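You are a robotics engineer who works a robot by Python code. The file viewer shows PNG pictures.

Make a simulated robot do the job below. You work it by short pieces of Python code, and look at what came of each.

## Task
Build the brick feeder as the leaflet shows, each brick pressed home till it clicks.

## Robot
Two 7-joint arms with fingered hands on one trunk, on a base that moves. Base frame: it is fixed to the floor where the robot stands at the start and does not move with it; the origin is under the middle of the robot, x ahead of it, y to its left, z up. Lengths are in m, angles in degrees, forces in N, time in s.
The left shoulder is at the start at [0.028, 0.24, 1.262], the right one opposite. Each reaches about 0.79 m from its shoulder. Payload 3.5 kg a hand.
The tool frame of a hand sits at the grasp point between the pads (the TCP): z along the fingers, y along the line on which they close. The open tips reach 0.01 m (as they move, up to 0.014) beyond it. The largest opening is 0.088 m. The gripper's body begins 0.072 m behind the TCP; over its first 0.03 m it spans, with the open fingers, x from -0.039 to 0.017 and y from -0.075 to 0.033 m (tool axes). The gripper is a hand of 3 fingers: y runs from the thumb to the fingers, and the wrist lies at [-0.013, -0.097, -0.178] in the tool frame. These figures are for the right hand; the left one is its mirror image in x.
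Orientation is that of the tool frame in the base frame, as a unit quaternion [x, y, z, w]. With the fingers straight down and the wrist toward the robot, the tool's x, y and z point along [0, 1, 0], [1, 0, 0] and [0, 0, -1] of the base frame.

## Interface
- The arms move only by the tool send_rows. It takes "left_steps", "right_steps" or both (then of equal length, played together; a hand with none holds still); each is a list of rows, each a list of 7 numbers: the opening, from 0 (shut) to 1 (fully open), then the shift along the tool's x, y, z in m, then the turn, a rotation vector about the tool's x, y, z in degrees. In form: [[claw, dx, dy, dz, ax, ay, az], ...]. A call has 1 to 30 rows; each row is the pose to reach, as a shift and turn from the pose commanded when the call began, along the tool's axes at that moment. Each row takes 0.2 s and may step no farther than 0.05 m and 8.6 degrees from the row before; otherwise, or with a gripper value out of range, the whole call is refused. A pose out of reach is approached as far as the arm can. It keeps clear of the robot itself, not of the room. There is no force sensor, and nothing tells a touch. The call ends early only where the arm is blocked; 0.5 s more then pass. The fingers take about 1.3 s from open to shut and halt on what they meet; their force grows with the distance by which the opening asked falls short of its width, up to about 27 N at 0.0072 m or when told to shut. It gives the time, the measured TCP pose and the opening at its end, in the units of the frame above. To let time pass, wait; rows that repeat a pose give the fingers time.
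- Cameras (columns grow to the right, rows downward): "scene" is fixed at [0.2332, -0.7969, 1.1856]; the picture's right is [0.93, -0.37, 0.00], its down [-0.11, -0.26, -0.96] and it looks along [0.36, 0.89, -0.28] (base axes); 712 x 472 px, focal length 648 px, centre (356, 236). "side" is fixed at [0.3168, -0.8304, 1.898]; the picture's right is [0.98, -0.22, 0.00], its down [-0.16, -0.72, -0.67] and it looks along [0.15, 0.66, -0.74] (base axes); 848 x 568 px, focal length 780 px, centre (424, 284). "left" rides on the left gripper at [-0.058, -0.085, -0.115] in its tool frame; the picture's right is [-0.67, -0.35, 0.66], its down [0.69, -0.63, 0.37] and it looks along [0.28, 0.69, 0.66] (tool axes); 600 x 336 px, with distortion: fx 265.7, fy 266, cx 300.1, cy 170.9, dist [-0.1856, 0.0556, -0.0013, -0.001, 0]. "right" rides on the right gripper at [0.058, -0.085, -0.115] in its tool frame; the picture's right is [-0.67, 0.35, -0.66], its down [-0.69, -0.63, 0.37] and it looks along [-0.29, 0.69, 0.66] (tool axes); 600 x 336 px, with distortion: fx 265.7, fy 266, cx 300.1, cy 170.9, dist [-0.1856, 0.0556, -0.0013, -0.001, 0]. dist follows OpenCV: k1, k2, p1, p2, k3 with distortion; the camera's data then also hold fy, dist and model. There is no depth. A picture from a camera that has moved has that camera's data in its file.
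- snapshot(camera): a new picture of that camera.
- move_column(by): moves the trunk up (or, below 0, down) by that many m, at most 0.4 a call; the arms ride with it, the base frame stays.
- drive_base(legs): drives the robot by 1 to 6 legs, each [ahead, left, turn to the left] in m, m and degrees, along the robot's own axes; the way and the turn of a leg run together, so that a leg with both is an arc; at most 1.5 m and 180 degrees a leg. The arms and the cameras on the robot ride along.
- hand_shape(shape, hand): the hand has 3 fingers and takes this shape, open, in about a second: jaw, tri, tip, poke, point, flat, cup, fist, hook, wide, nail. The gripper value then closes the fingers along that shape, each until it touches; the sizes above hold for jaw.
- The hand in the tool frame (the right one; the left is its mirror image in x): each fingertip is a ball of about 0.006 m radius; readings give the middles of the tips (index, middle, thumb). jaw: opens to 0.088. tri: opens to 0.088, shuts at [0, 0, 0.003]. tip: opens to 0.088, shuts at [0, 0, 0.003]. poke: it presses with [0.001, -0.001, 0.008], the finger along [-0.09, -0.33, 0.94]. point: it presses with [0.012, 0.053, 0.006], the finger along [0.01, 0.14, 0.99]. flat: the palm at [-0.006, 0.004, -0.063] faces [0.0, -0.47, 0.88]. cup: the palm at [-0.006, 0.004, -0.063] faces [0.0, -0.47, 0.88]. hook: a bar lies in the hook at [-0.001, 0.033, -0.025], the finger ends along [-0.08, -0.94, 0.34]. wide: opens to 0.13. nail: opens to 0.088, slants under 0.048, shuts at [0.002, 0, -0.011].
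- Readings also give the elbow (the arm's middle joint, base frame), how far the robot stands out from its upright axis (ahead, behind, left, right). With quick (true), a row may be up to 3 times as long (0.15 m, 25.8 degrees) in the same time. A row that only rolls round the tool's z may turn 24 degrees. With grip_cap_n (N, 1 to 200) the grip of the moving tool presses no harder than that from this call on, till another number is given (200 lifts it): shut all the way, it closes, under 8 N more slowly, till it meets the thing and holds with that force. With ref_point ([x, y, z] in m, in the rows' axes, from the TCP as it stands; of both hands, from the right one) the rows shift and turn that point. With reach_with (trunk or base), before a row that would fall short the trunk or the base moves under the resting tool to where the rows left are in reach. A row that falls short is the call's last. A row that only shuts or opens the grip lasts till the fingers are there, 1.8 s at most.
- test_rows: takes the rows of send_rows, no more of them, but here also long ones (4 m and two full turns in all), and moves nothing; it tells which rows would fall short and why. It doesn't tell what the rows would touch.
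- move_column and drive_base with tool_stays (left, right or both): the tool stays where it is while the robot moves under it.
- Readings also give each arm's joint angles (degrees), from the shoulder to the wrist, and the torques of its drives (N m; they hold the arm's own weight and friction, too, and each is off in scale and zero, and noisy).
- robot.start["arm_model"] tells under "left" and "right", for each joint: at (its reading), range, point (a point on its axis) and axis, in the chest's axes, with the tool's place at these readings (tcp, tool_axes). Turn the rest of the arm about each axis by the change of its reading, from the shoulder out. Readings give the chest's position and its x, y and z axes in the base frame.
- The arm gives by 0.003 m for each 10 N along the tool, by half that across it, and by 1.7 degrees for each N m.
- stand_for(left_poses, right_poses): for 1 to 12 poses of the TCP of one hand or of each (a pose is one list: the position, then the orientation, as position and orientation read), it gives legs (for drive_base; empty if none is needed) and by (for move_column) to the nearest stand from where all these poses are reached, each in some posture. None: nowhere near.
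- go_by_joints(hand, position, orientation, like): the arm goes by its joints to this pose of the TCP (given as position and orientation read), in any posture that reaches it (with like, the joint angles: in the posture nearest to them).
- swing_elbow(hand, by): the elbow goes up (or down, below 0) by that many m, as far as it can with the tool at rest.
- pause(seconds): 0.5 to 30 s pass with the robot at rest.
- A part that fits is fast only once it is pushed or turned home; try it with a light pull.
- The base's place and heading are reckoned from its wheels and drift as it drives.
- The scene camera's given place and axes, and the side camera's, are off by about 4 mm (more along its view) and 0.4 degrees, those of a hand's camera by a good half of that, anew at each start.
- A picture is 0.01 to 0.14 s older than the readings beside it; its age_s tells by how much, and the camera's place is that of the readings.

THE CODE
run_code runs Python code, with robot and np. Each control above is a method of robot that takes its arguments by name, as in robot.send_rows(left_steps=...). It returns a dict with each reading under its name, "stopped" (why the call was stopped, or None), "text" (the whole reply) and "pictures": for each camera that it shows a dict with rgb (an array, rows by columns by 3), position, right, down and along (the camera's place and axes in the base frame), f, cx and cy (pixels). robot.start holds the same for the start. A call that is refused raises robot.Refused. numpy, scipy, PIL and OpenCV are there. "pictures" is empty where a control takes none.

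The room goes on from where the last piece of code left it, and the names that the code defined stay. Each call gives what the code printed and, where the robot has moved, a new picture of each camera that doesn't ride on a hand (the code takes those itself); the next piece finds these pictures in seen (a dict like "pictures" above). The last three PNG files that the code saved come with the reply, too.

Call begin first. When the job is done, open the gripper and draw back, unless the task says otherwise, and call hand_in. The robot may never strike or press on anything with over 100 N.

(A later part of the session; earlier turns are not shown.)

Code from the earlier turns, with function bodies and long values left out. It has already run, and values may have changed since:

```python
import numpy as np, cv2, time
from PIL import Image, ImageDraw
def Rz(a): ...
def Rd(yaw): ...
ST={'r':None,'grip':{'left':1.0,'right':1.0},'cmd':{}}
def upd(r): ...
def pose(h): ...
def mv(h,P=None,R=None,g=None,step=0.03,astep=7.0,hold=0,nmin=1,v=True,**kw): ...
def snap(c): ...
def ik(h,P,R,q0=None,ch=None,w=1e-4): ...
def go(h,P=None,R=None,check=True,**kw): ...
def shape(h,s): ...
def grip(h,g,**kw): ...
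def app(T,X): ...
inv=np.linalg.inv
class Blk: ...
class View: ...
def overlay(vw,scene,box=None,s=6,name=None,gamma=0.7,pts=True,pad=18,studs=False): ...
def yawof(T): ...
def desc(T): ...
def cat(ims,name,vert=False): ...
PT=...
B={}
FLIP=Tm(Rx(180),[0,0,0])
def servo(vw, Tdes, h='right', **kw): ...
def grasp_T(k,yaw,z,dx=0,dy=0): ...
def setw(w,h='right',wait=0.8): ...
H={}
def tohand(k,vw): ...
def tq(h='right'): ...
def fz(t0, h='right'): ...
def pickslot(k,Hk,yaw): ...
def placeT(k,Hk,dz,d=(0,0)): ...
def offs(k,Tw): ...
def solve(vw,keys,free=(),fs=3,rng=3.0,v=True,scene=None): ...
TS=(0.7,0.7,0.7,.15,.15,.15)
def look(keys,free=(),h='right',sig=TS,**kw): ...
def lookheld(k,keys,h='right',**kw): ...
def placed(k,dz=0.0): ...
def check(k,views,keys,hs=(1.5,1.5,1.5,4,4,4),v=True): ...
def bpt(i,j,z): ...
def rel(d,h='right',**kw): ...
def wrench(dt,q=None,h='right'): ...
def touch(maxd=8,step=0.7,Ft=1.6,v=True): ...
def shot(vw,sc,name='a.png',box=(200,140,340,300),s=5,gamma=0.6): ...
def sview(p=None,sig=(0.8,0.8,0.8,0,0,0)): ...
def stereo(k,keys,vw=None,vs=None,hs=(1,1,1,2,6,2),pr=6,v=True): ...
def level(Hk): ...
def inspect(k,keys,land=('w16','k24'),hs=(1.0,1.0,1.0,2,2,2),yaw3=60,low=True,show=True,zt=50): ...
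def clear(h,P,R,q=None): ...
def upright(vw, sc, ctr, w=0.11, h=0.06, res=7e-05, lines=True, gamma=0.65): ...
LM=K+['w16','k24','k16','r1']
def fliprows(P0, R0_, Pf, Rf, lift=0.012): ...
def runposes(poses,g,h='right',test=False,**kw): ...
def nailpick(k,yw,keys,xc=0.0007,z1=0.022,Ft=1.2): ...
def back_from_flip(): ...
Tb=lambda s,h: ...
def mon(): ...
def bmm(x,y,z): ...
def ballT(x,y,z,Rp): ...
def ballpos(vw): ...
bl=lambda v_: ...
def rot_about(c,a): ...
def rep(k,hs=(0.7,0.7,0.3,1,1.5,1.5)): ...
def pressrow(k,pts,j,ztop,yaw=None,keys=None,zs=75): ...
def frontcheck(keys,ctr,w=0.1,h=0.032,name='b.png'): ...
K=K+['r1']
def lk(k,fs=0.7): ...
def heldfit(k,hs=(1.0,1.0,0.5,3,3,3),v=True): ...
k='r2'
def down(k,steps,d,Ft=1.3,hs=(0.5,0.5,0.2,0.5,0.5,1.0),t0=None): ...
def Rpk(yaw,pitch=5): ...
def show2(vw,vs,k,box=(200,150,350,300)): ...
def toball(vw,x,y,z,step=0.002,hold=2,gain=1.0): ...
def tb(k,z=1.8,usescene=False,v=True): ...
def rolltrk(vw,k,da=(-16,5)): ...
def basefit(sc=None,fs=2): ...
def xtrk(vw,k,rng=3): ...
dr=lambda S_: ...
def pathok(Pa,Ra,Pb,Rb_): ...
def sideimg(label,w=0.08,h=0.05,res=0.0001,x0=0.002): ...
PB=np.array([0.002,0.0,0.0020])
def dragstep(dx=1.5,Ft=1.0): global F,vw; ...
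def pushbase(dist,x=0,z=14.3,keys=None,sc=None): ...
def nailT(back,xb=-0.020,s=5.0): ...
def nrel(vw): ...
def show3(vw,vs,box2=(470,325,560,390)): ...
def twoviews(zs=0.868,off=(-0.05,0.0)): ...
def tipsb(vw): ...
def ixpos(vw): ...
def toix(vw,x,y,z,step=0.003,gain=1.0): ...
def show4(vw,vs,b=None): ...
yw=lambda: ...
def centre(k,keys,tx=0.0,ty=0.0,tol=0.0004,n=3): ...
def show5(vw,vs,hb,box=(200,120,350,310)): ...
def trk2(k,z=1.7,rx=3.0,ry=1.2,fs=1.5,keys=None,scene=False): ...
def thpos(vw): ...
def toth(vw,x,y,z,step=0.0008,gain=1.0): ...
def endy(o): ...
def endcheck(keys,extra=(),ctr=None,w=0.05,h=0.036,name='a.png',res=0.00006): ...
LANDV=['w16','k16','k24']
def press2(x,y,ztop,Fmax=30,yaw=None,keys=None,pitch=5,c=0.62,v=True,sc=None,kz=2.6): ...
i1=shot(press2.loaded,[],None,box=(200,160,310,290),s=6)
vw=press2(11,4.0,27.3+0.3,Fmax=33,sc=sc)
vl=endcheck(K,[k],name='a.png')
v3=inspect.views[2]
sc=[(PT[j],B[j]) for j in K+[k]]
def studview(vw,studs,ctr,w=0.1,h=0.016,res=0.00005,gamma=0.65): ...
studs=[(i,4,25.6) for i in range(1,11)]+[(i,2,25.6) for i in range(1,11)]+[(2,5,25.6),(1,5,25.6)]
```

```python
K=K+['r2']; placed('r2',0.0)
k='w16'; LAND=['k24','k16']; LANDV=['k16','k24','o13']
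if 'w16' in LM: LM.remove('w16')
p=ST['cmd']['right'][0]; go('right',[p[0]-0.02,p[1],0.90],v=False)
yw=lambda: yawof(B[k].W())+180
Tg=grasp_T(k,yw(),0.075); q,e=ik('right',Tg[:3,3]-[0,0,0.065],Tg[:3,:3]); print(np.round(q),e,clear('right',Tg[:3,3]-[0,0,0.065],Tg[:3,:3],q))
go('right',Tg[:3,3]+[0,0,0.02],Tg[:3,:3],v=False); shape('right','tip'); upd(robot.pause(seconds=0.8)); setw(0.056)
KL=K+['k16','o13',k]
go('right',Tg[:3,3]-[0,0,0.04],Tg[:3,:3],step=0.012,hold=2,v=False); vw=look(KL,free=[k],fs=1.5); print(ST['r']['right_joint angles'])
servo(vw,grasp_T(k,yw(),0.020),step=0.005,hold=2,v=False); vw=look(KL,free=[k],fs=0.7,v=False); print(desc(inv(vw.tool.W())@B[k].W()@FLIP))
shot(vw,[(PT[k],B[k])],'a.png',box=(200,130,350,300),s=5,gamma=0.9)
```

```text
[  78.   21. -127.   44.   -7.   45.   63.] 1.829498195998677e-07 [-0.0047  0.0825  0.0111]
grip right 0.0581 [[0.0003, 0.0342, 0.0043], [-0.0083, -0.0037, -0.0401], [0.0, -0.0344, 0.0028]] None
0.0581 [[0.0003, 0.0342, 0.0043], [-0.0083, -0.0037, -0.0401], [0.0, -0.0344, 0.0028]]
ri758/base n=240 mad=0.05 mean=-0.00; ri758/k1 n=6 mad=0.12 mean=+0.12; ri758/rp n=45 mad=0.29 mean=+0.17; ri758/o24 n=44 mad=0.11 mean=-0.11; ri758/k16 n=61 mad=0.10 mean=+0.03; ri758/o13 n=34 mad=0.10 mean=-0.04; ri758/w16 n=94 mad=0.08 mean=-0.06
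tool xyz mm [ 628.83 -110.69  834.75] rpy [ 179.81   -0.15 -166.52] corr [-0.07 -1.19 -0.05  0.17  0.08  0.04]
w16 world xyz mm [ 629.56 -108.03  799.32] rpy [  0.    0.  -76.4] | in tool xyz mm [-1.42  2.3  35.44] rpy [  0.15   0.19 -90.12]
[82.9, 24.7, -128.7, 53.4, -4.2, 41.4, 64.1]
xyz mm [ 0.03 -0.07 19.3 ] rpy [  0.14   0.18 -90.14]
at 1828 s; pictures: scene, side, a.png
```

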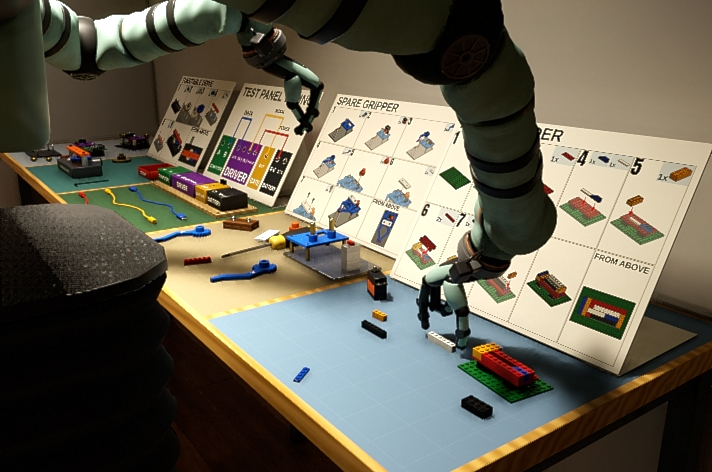

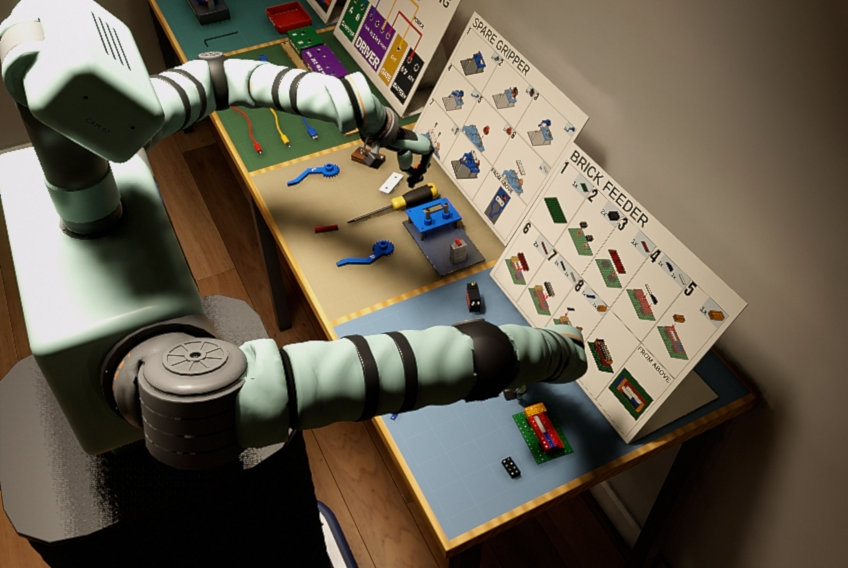

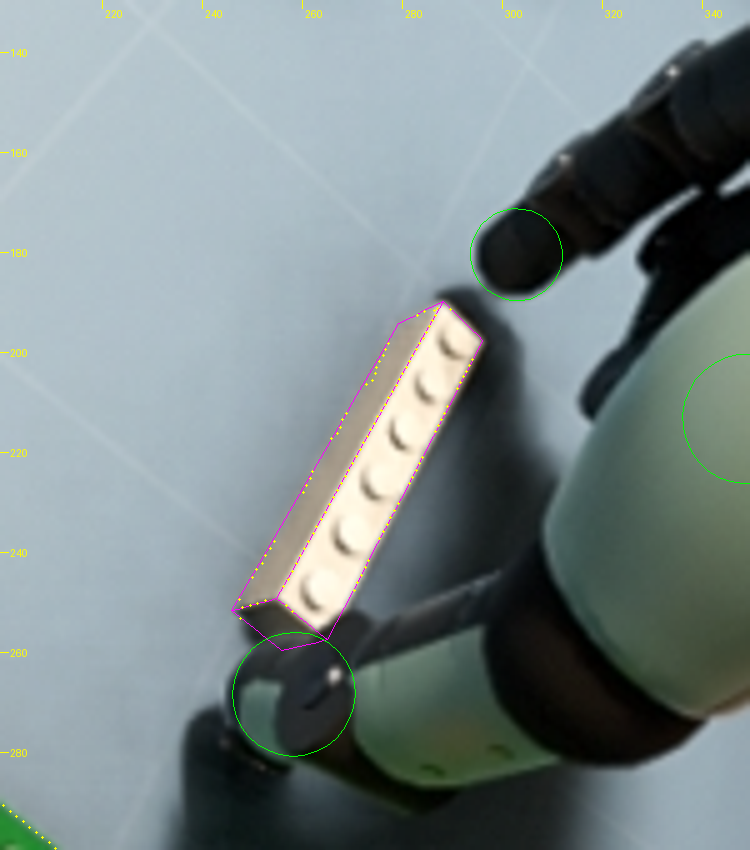

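```python
def endpick(k,KL,up=1.2,box=(220,150,340,300)):
    vw=look(KL,free=[k],fs=0.5,v=False); servo(vw,grasp_T(k,yw(),0.0125),step=0.003,hold=2,v=False)
    vw=centre(k,KL,tx=0.0001); touch(maxd=7,step=0.6,Ft=1.3); rel([0,0,up+0.3],hold=2)
    vw=centre(k,KL,tx=0.0001,tol=0.0006,n=1)
    grip('right',0.0,grip_cap_n=3); r=upd(robot.pause(seconds=2.0)); print(r['right_grip_width'],r['right_fingertips'][::2])
    v1=look(KL,free=[k],fs=0.8,v=False); tohand(k,v1); print(desc(H[k]@FLIP))
    rel([0,0,8],step=0.003,hold=2); v2,hb=heldfit(k,hs=(0.7,0.7,0.5,1,4,1))
    cat([shot(v1,[(PT[k],B[k])],None,box,s=6,gamma=0.8),shot(v2,[(PT[k],hb)],None,box,s=6,gamma=0.8)],'a.png'); return hb
hb=endpick(k,KL)
```

```text
in tool xyz mm [ 0.05  0.02 12.3 ] rpy [ -0.23  -0.15 -89.61]
touch [(810.7, 0.3), (810.8, -0.2), (810.1, 0.2), (810.4, 1.2), (810.3, 1.9)]
in tool xyz mm [ 0.08 -0.5  10.38] rpy [ -0.15  -0.24 -89.65]
grip right 0.0435 [[-0.0002, 0.0277, 0.0039], [-0.0074, -0.0031, -0.0427], [-0.0009, -0.0298, 0.0027]] None
0.0433 [[-0.0002, 0.0277, 0.0039], [-0.0009, -0.0298, 0.0027]]
xyz mm [-0.08 -1.27 10.97] rpy [ -0.16  -0.25 -90.21]
held xyz mm [-0.36 -1.29 11.11] rpy [  1.03  -0.17 -90.15] 0.0425
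at 1838 s; pictures: scene, side, a.png
```

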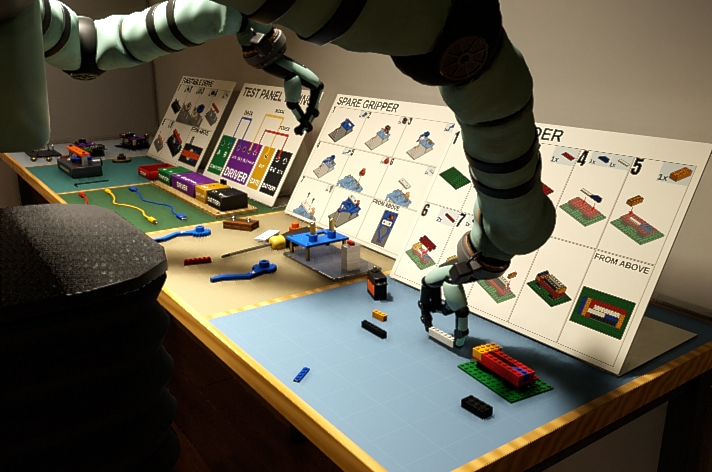

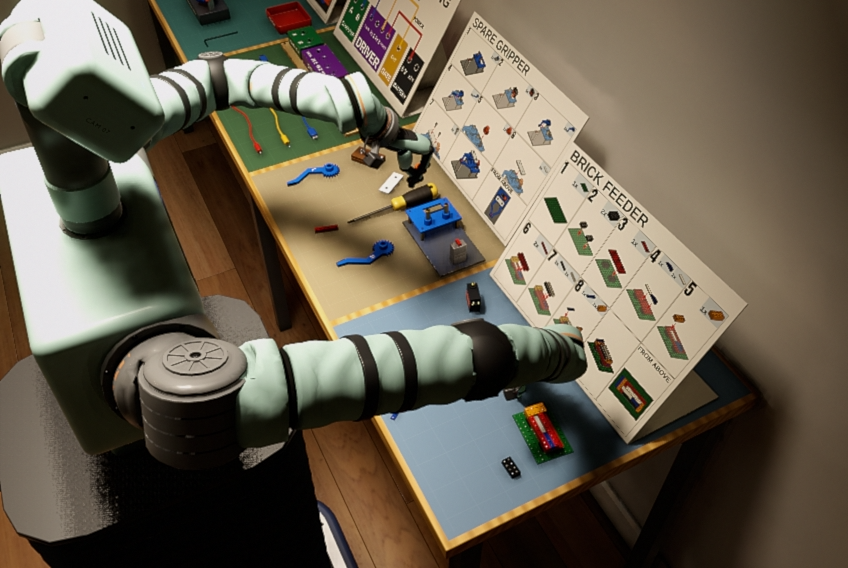

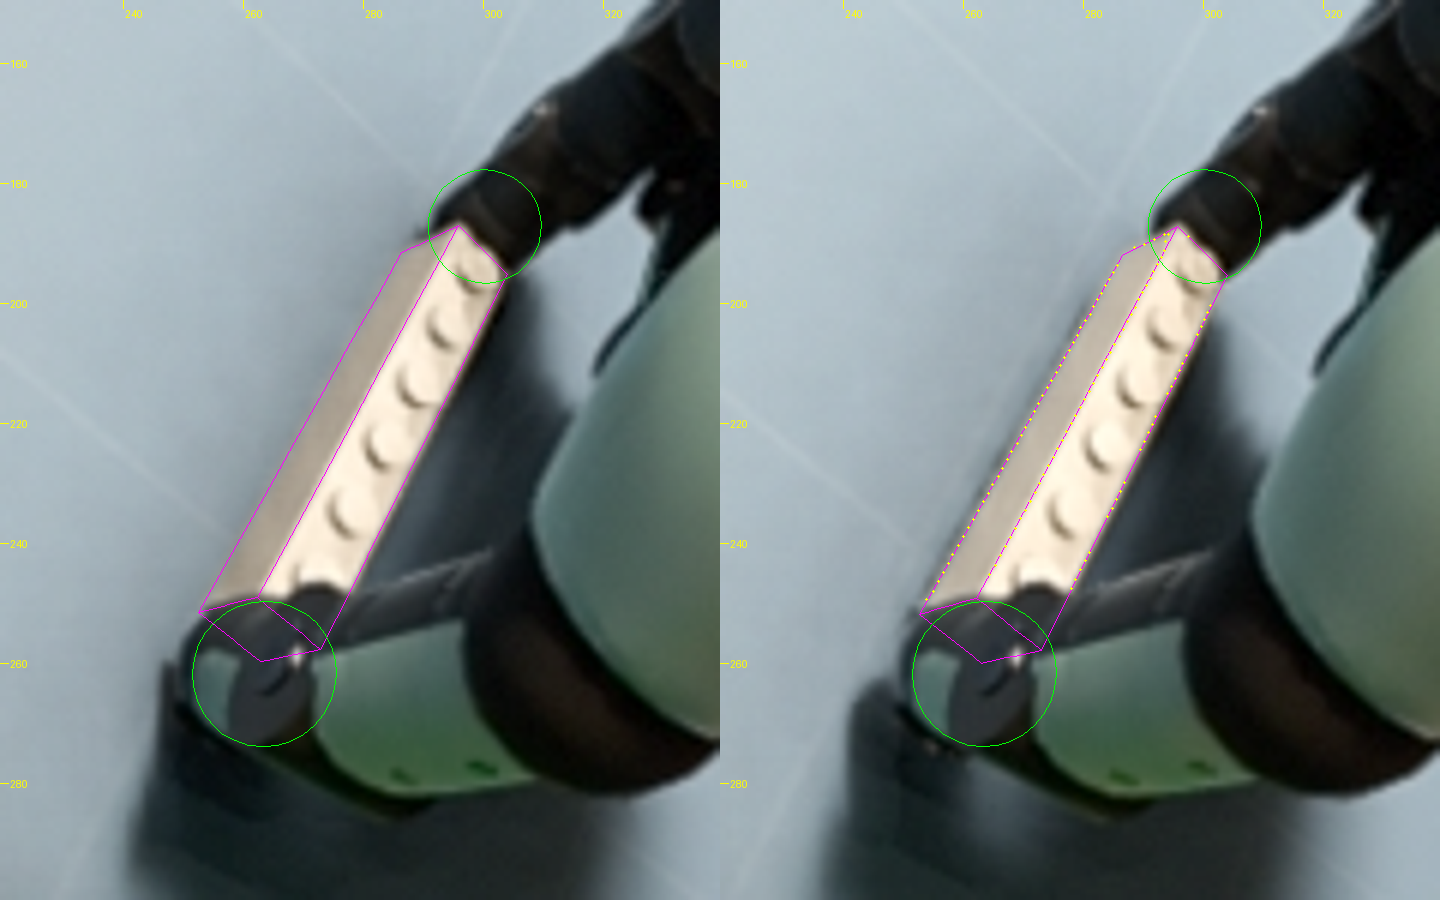

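```python
H[k]=hb.T(); print(pickslot(k,H[k],100))
Tp=placeT(k,level(H[k]),9); print(desc(Tp))
P,R=ST['cmd']['right']; go('right',[P[0],P[1],Tp[2,3]+0.006],step=0.008,v=False)
go('right',Tp[:3,3]+[0,0,0.006],Tp[:3,:3],step=0.015,v=False); go('right',Tp[:3,3],Tp[:3,:3],step=0.004,hold=2,v=False)
print(ST['r']['right_joint angles'],ST['r']['right_grip_width'])
vw=View(snap('right'),sig=TS); solve(vw,K+['k16','o13'],free=['base'],fs=1,v=False,scene=[(PT[k],Blk(H[k],parent=vw.tool))]); print(desc(B['base'].W()))
vw,vs,hb=stereo(k,K,hs=(0.7,0.7,0.5,1,3,1),pr=0,v=False); print(np.round(offs(k,hb.W()),2),desc(hb.T()@FLIP))
def show5(vw,vs,hb,box=(215,140,335,290),gamma=0.8):
    cat([shot(vw,[(PT[k],hb)],None,box=box,s=6,gamma=gamma),overlay(vs,[(PT[k],hb)],box=(460,315,560,400),s=10,pts=False,gamma=gamma)],'a.png')
show5(vw,vs,hb)
```

```text
0
xyz mm [ 664.71 -215.94  845.03] rpy [-180.      0.   -170.73]
[80.7, 38.5, -127.5, 56.7, -7.1, 46.5, 57.4] 0.0425
xyz mm [ 659.86 -209.29  799.32] rpy [  0.     0.   -80.53]
[ 2.41 -1.29  8.95  1.14 -0.03 -0.11] xyz mm [-0.31 -1.37 10.91] rpy [  1.22   0.03 -90.06]
at 1842 s; pictures: scene, side, a.png
```

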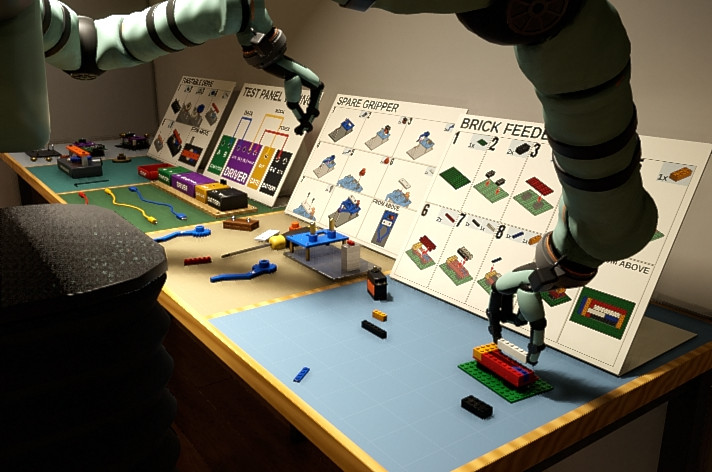

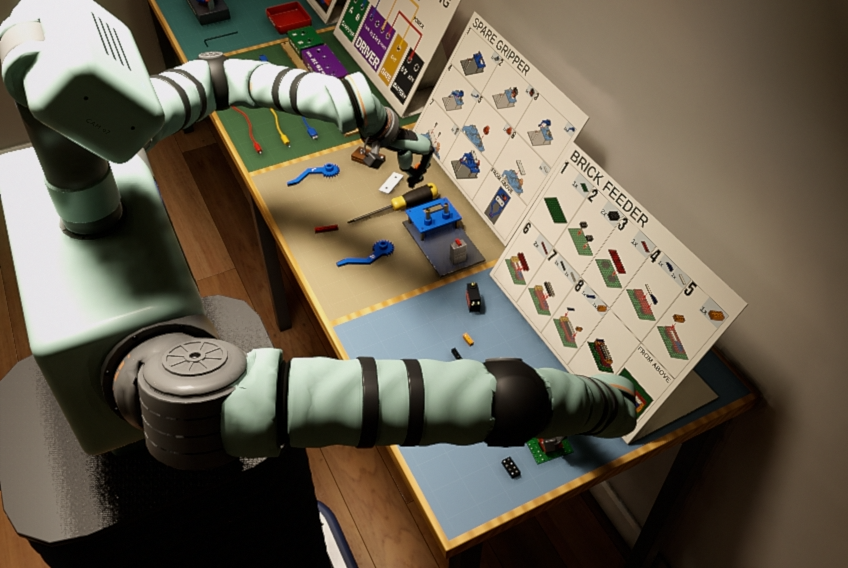

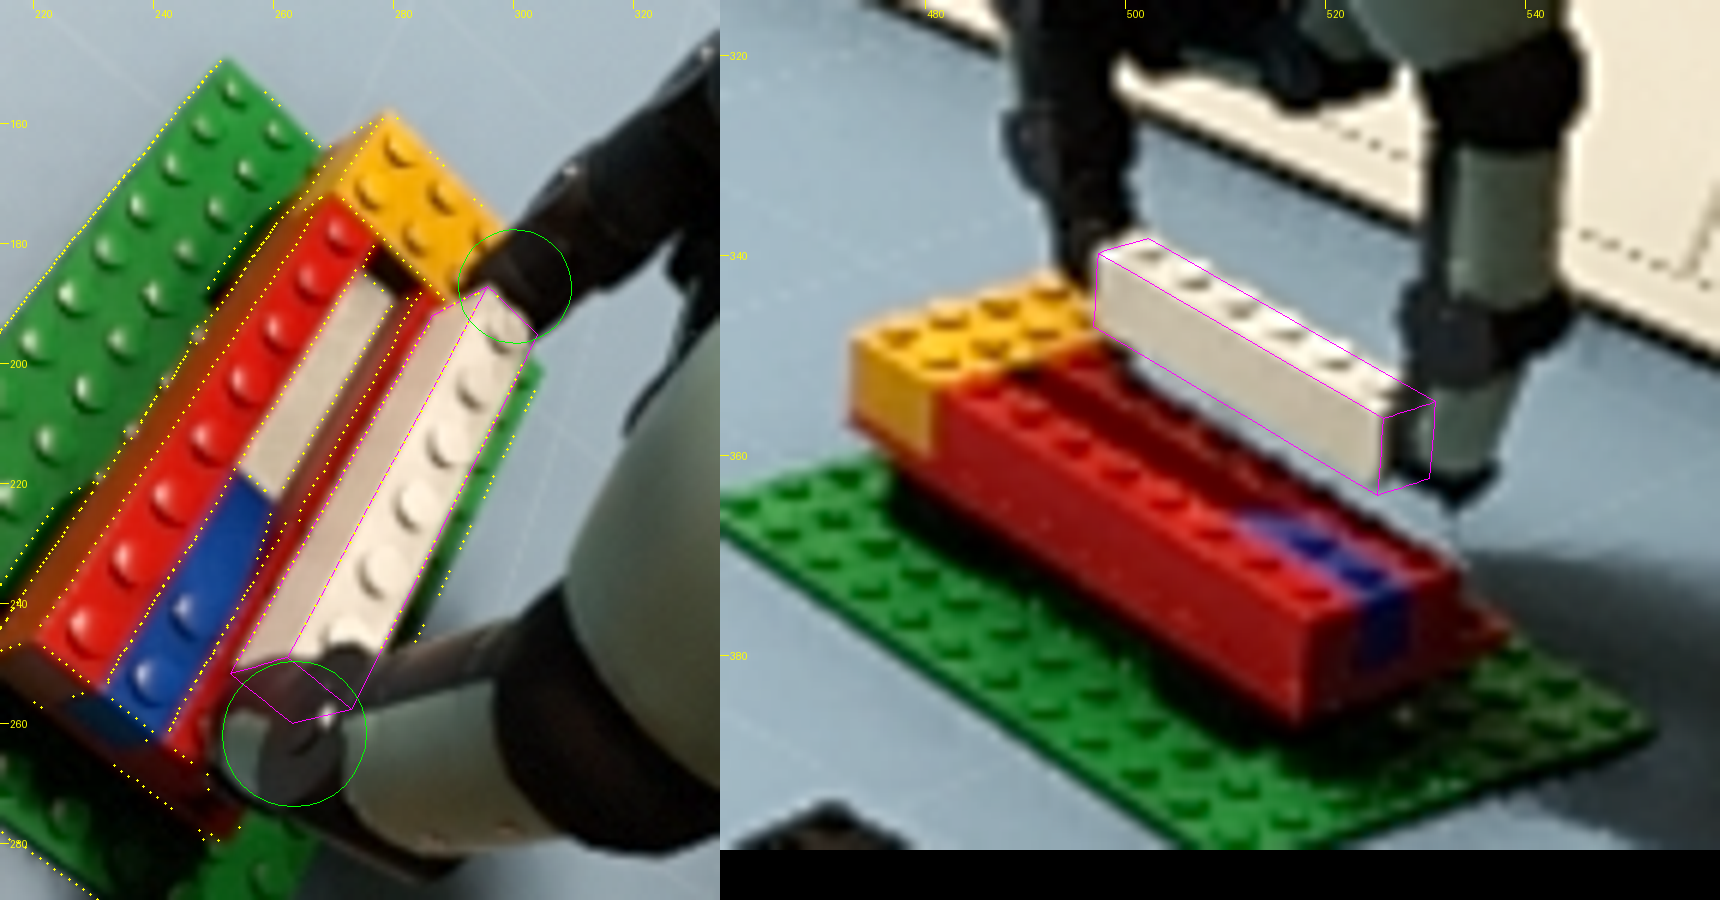

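```python
H[k]=hb.T(); HS1=(0.3,0.3,0.15,0.3,0.7,0.4)
servo(vw,placeT(k,level(H[k]),4.0),step=0.002,hold=2,v=False)
def fine(k,dz,d=(0,0),tol=0.22,n=12,hs=HS1,ztol=0.6,gain=0.75,ytol=0.35,keys=None):
    keys=keys or K
    for i in range(n+1):
        vw,hb=lookheld(k,keys,hs=hs,v=False); o=offs(k,hb.W()); e=np.array([o[0]-d[0],o[1]-d[1],o[2]-dz])
        print(' fine',np.round(o,2))
        if (np.abs(e[:2]).max()<tol and abs(e[2])<ztol and abs(o[5])<ytol) or i==n: break
        pc,Rc=ST['cmd']['right']; Rb=B['base'].W()[:3,:3]
        dR=Rz(-o[5]*0.5); c=hb.W()[:3,3]-vw.tool.W()[:3,3]
        mv('right',pc-Rb@(e*[gain,gain,0.5])*1e-3+c-dR@c,dR@Rc,step=0.002,hold=2,v=False)
    return vw,hb,o
vw,hb,o=fine(k,3.2,tol=0.3,ztol=0.7)
vw,vs,hb=stereo(k,K,hs=HS1,pr=0,v=False); print('stereo',np.round(offs(k,hb.W()),2)); show5(vw,vs,hb)
```

```text
fine [ 0.19  0.26  4.24  1.08 -0.01 -0.12]
 fine [ 0.8   1.06  3.44  1.01  0.02 -0.16]
 fine [ 0.53  0.11  2.74  1.18 -0.01 -0.15]
 fine [ 0.31 -0.84  3.15  1.36  0.04 -0.21]
 fine [-0.58 -0.44  3.42  1.18 -0.03  0.36]
 fine [ 0.29  0.22  3.11  1.1  -0.02  0.35]
stereo [ 0.31  0.17  3.27  1.11 -0.09  0.34]
at 1847 s; pictures: scene, side, a.png
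```

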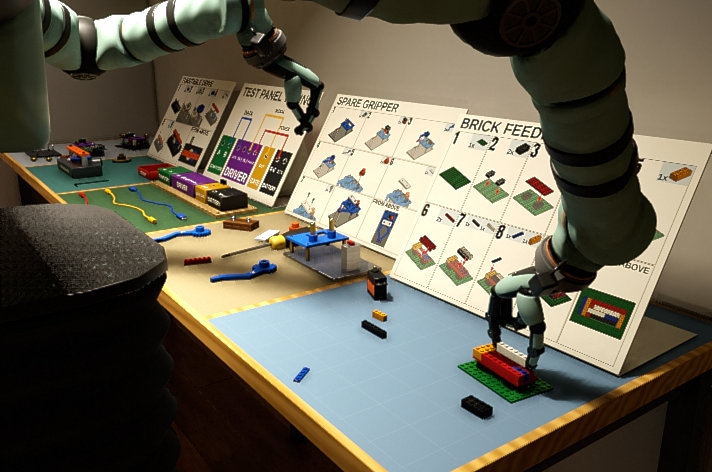

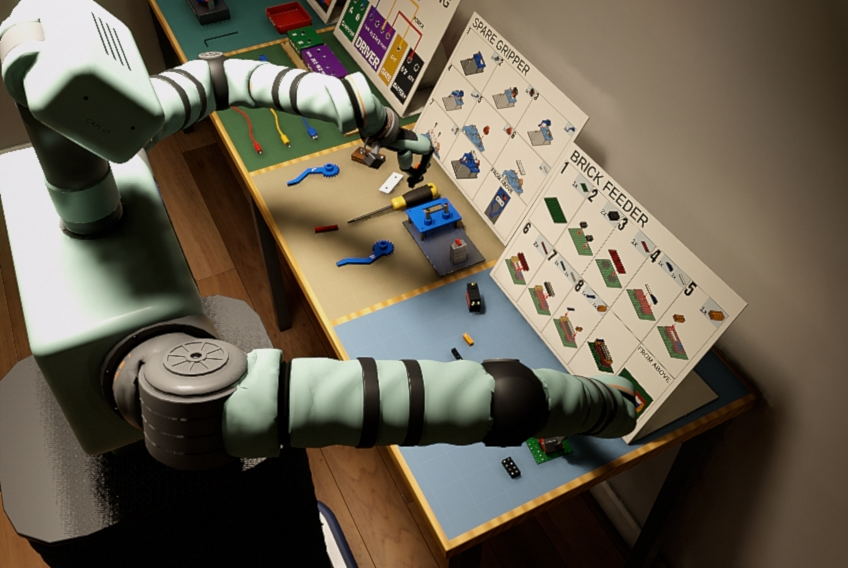

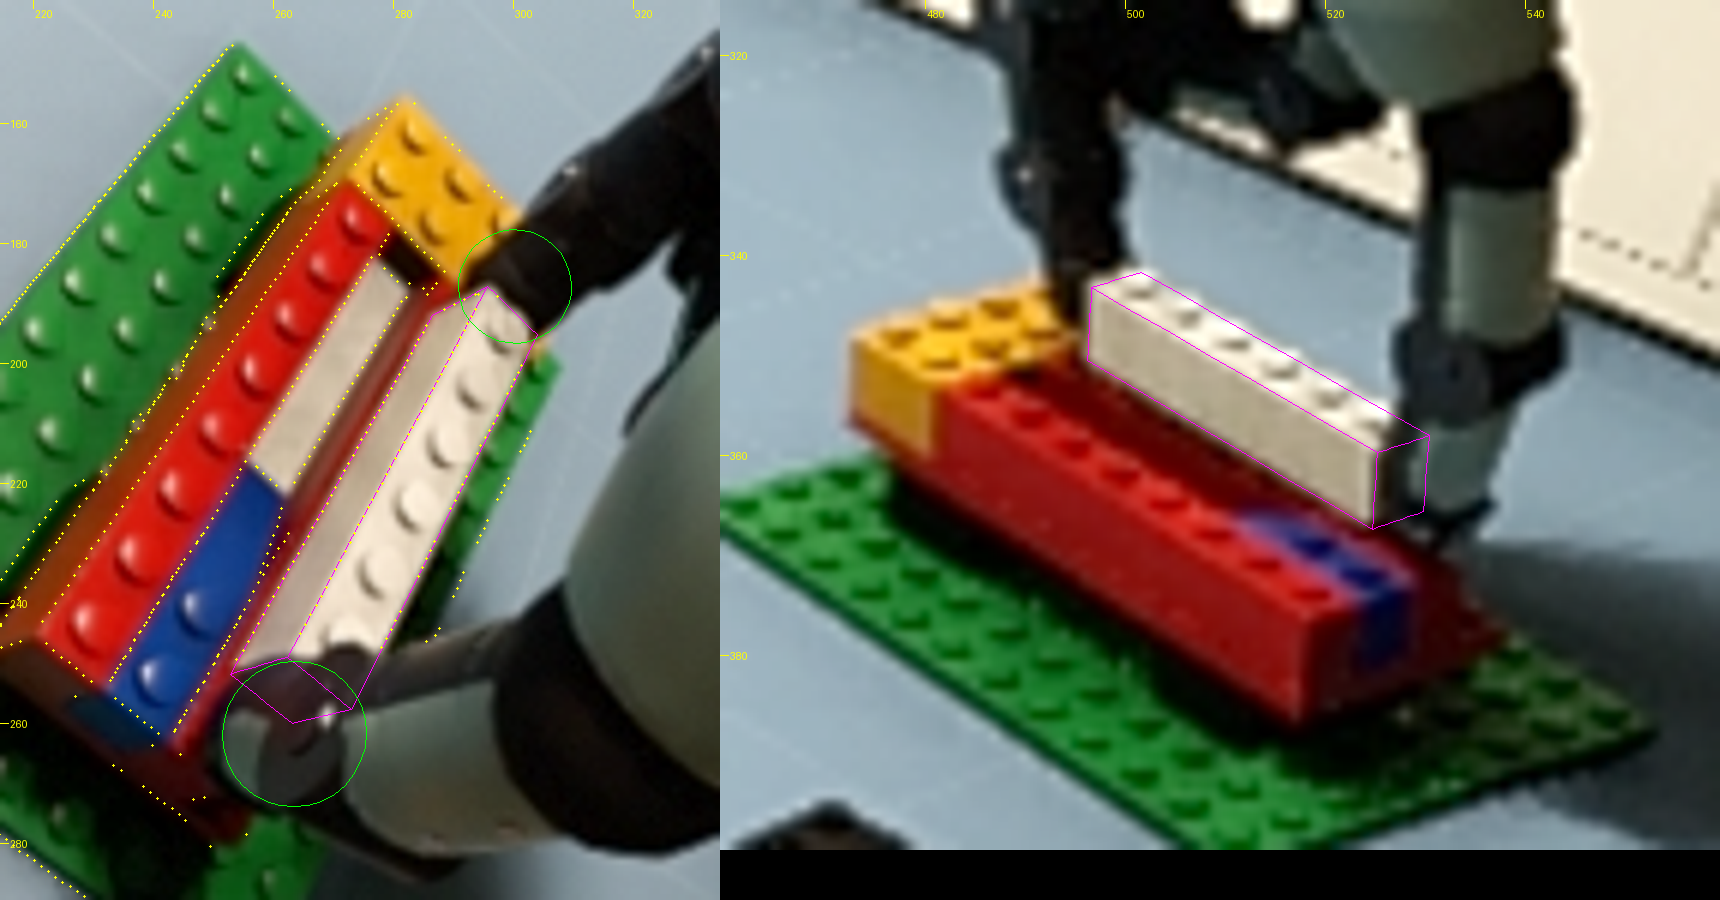

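```python
def land(k,d=(0,0),tol=0.3,n=20,hs=HS1,Ft=1.0,keys=None,ytol=0.5):
    keys=keys or K; t0=tq(); vw,hb=lookheld(k,keys,hs=hs,v=False); o=offs(k,hb.W()); F=0
    for i in range(n):
        e=np.array([o[0]-d[0],o[1]-d[1]]); good=np.abs(e).max()<tol and abs(o[5])<ytol
        if F>Ft and good: break
        dz=0.7 if F>Ft else (-0.6 if np.abs(e).max()<0.6 or o[2]>3.2 else 0.0)
        pc,Rc=ST['cmd']['right']; Rb=B['base'].W()[:3,:3]; dR=Rz(-o[5]*0.4); c=hb.W()[:3,3]-vw.tool.W()[:3,3]
        mv('right',pc+Rb@np.r_[-0.6*e,dz]*1e-3+c-dR@c,dR@Rc,step=0.002,hold=2,v=False); F=fz(t0)
        vw,hb=lookheld(k,keys,hs=hs,v=False); o=offs(k,hb.W()); print(' land',np.round(o,2),'F',round(F,1),'hand',np.round(hb.x,2),'corr',np.round(vw.tool.x[:3],1))
    land.t0=t0; return vw,hb,o
vw,hb,o=land(k)
vs=sview(); show5(vw,vs,hb)
```

```text
land [-0.46  0.33  2.61  1.   -0.01 -0.14] F -0.0 hand [-0.   -0.05  0.03  0.01  0.09  0.02] corr [-0.2 -0.1 -0.7]
 land [-0.18  0.27  2.05  1.23  0.02 -0.13] F 0.1 hand [-0.01 -0.04  0.02  0.01 -0.14  0.01] corr [0.1 1.  0.2]
 land [-0.18  0.26  2.08  1.08  0.01 -0.14] F -0.3 hand [-0.01 -0.03  0.03  0.01  0.02  0.02] corr [0.1 1.  0.2]
 land [-0.07  0.16  1.35  1.14  0.01 -0.21] F -0.3 hand [-0.02 -0.04  0.02 -0.   -0.04  0.08] corr [-0.2  0.6 -0.2]
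 land [ 0.03  0.07  1.05  2.71 -0.01  0.  ] F 0.5 hand [-0.41  0.01 -0.02  0.01 -1.58  0.  ] corr [ 0.8 -0.6 -0.6]
 land [-0.01  0.2   0.9   1.83  0.03  0.04] F 1.8 hand [-0.28  0.08 -0.03 -0.02 -0.72  0.05] corr [ 0.7  0.3 -0.1]
at 1851 s; pictures: scene, side, a.png
```

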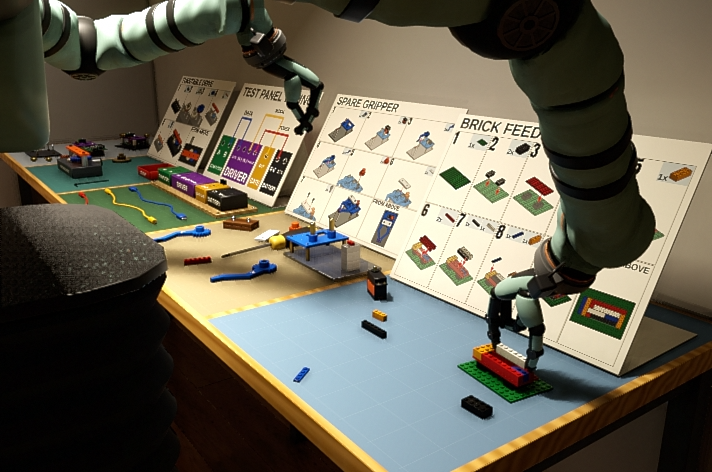

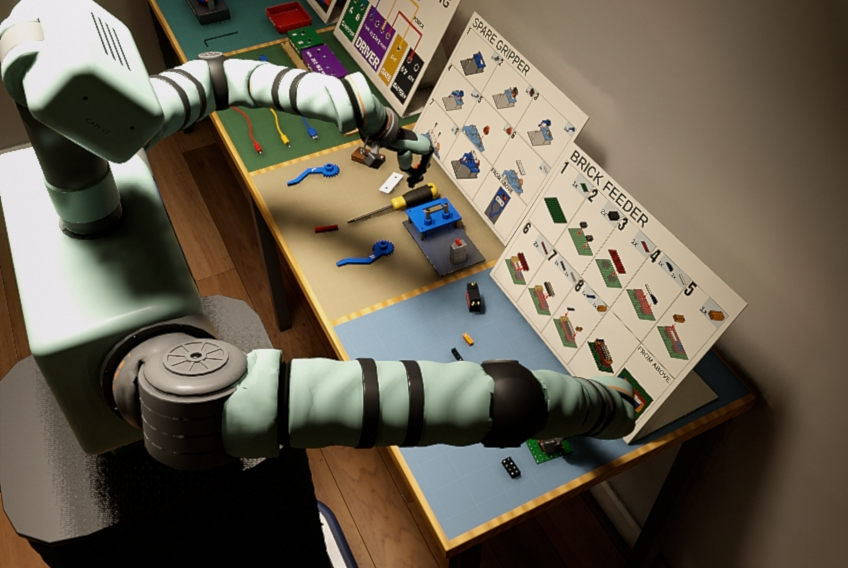

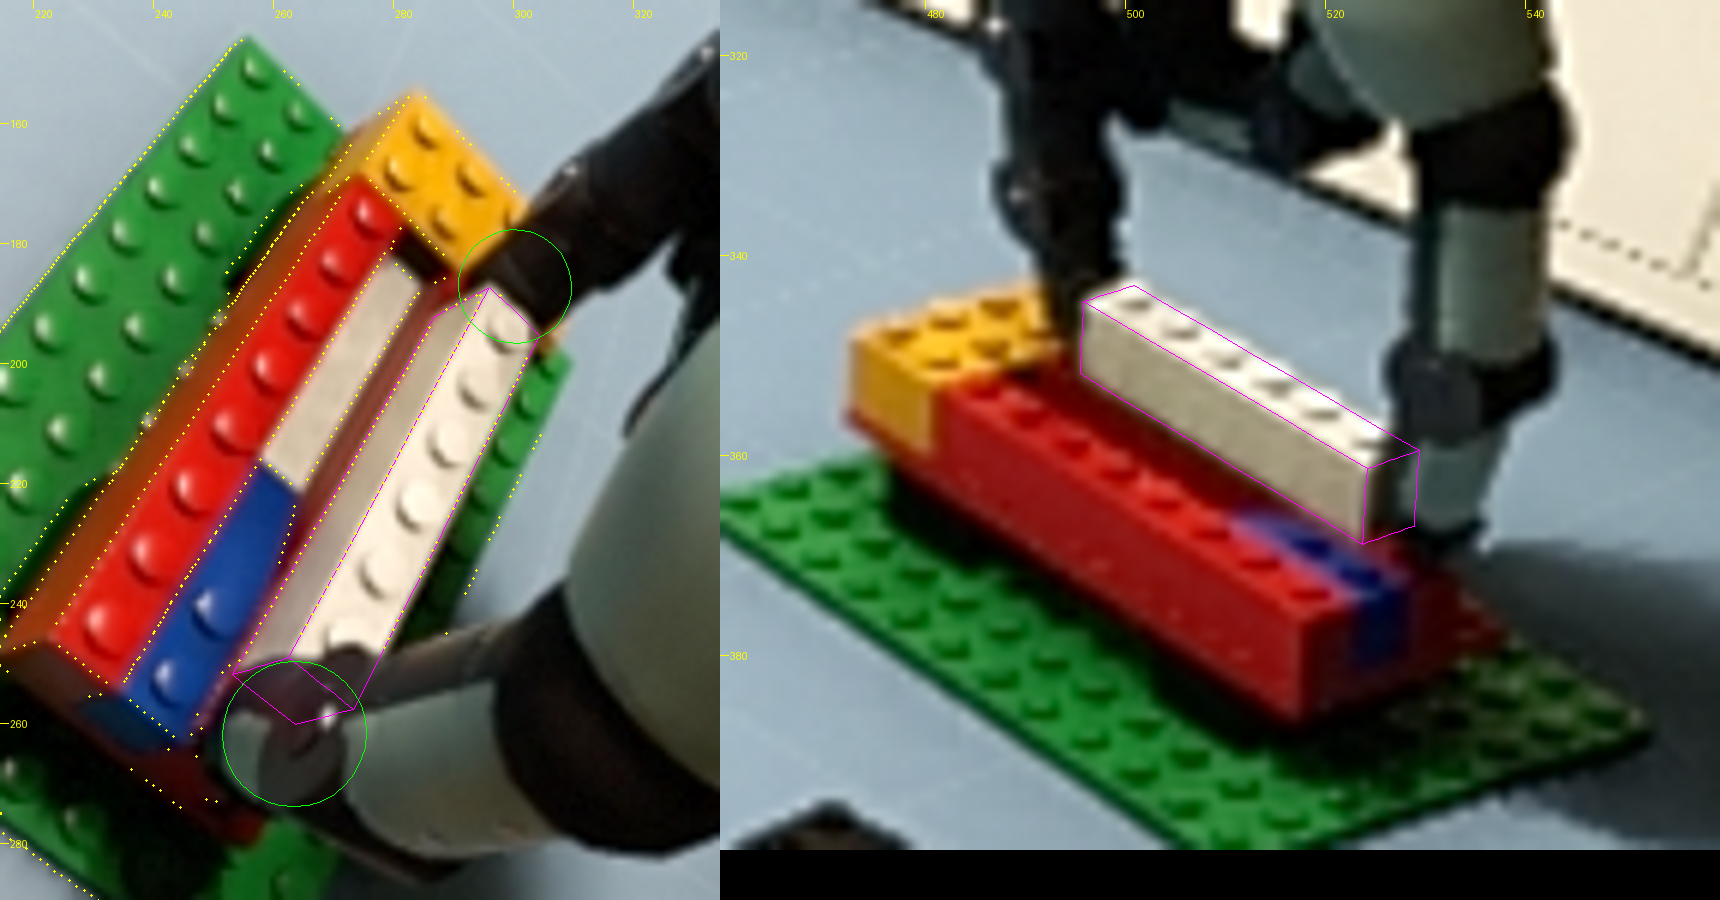

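```python
rel([0,0,0.4],hold=1); setw(0.053); rel([0,0,4],step=0.002,hold=1); rel([0,0,16],step=0.006,hold=1)
placed(k,1.4); b=inspect(k,K,land=('k16','k24'),hs=(0.5,0.5,0.5,3,0.7,0.7),low=False,yaw3=75,zt=58)
```

```text
grip right 0.0571 [[-0.0005, 0.0327, 0.0045], [-0.0082, -0.0032, -0.0438], [-0.0002, -0.0341, 0.003]] None
0.0566 [[-0.001, 0.0323, 0.0039], [-0.0082, -0.0032, -0.0438], [-0.0002, -0.0341, 0.003]]
w16 offs [-0.14  0.05  1.52  2.33 -0.3   0.12] sd [0.13 0.13 0.22 0.48 0.45 0.26]
base xyz mm [ 659.79 -208.76  799.32] rpy [  0.     0.   -80.54]
at 1863 s; pictures: scene, side, a.png
```

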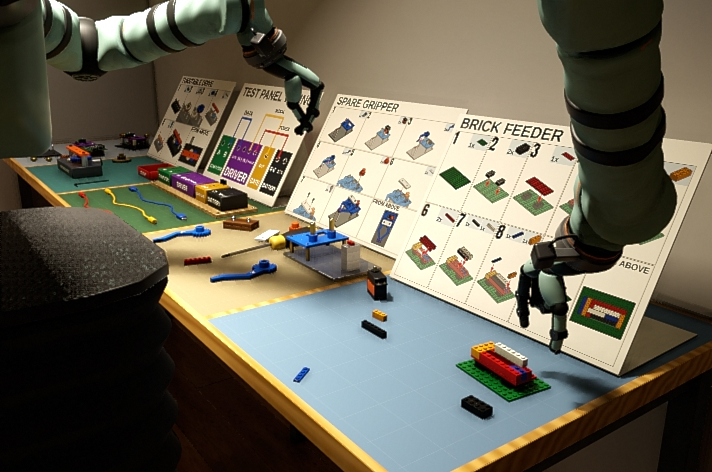

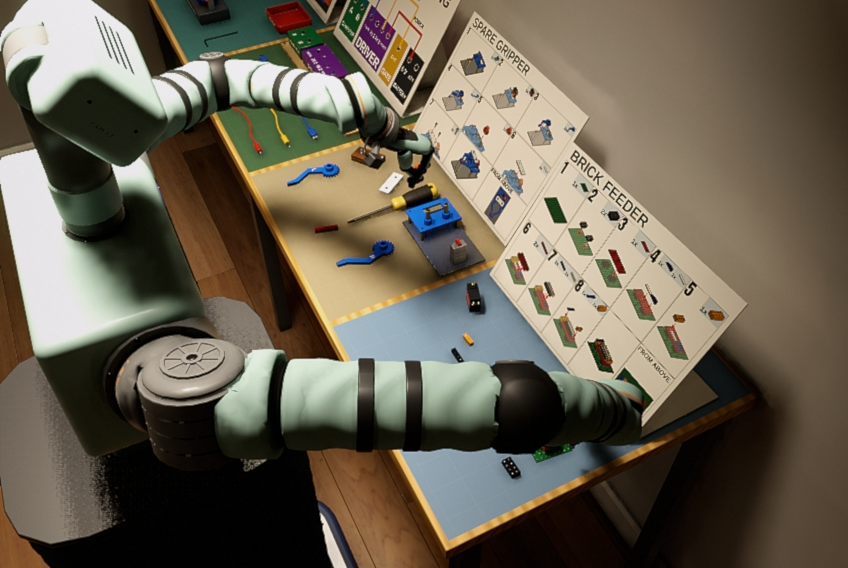

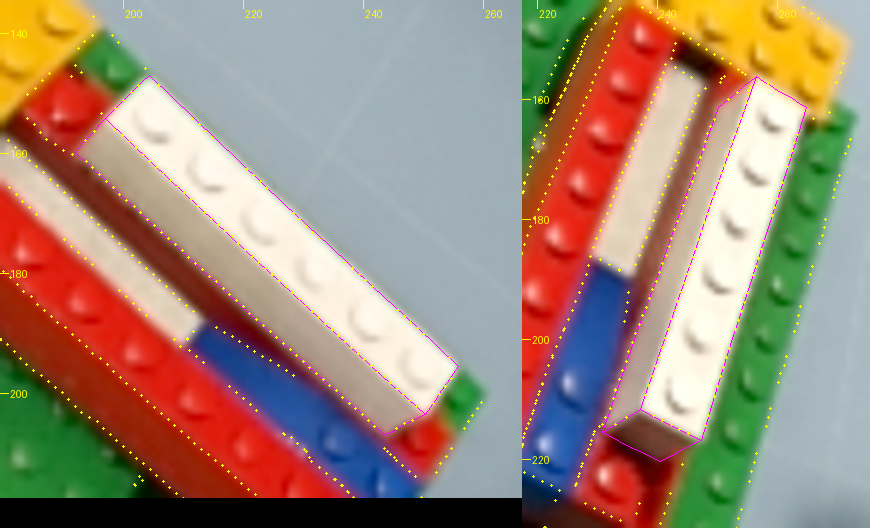

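```python
def press2(x,y,ztop,Fmax=30,yaw=None,keys=None,pitch=5,c=0.52,v=True,sc=None,kz=2.5,cw=0.0):
    keys=keys or K; yaw=yawof(B['base'].W())+180 if yaw is None else yaw
    Rp=Rpk(yaw,pitch); Td=ballT(x,y,ztop+6.6+7,Rp)
    p=ST['cmd']['right'][0]
    if p[2]<Td[2,3]: go('right',[p[0],p[1],Td[2,3]],step=0.01,v=False)
    go('right',Td[:3,3],Rp,step=0.015,hold=2,v=False)
    vw=look(keys+LANDV,free=['base'],fs=1,v=False,scene=sc); toball(vw,x,y,ztop+6.6+3.5)
    vw=look(keys+LANDV,v=False,scene=sc); toball(vw,x,y,ztop+6.6+1.8,gain=0.8)
    for n in range(3):
        vw=look(keys+LANDV,v=False,scene=sc); bp0=ballpos(vw)
        if np.abs(bp0[:2]-[x,y]).max()<0.6: break
        toball(vw,x,y,ztop+6.6+1.8,gain=0.7)
    t0=tq(); b0=B['base'].W()[:3,3].copy()
    for n in range(8):
        r=rel([0,0,-0.8],hold=1); F=fz(t0)
        if F>1.3: break
    def tip(): P,R=pose('right'); return (P+R@PB)*1000
    T0=tip(); P0=ST['cmd']['right'][0].copy(); u=Rz(yaw)@np.array([1,0,0.]); w=Rz(yaw)@np.array([0,1,0.]); ff=-(c*u+cw*w)
    log=[round(F,1)]; path=[P0.copy()]
    while F<Fmax-1.5:
        gap=(pose('right')[0][2]-ST['cmd']['right'][0][2])*1000
        dz=float(min(np.clip((Fmax-F)/kz,0.8,2.5),21.5-gap))
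        if dz<0.5: break
        e=tip()-T0; e[2]=0
        r=rel(ff*dz-np.clip(e*0.4,-0.6,0.6)+[0,0,-dz],step=0.0012,hold=1); F=fz(t0); e=tip()-T0; path.append(ST['cmd']['right'][0].copy())
        log.append((round(F,1),round(float(e@u),1),round(float(e@w),1),round(float(e[2]),1)))
        tp=r['right_fingertips'][0]
        if r['stopped'] or tp[2]<-0.003 or abs(tp[1])>0.0065 or e[2]<-6: break
    press2.loaded=View(snap('right'),sig=(2,2,2,.3,.3,.3))
    if v: print('press',np.round(bp0,1),log,np.round(wrench(tq()-t0),1),r['right_fingertips'][0])
    for Pn in path[-2::-1]: mv('right',Pn,step=0.0012,hold=0,v=False)
    rel([0,0,2],step=0.001,hold=1); rel([0,0,10],step=0.005,hold=2)
    vw=look(keys+LANDV,free=['base'],fs=3,v=False,scene=sc); print('  base',desc(B['base'].W()),np.round((B['base'].W()[:3,3]-b0)[:2]*1000,1))
    return vw
go('right',bpt(6.5,4,82),Rd(yawof(B['base'].W())+180),v=False); shape('right','poke'); upd(robot.pause(seconds=1.0)); print(ST['r']['right_joint angles'])
LANDV=['k16','k24','o13']; sc=[(PT[k],B[k])]
vw=press2(21,4.0,36.9+1.4,Fmax=26,sc=sc)
cat([shot(press2.loaded,[],None,box=(220,140,330,270),s=7,gamma=0.8),shot(vw,[],None,box=(200,140,310,270),s=7,gamma=0.8)],'a.png')
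```

```text
[87.4, 42.5, -130.0, 64.6, -6.7, 45.3, 59.7]
press [21.1  4.5 47.4] [1.3, (9.5, -1.1, -0.9, -0.6), (12.8, -1.0, -1.0, 0.1), (19.4, -1.0, -1.1, -0.0), (24.1, -2.3, 0.6, -1.0), (24.6, -2.3, 0.5, -1.0)] [-0.9  2.5 22.5] [0.0021, 0.0016, 0.0029]
  base xyz mm [ 659.06 -206.35  799.32] rpy [  0.     0.   -80.73] [0.3 0.1]
at 1883 s; pictures: scene, side, a.png
```

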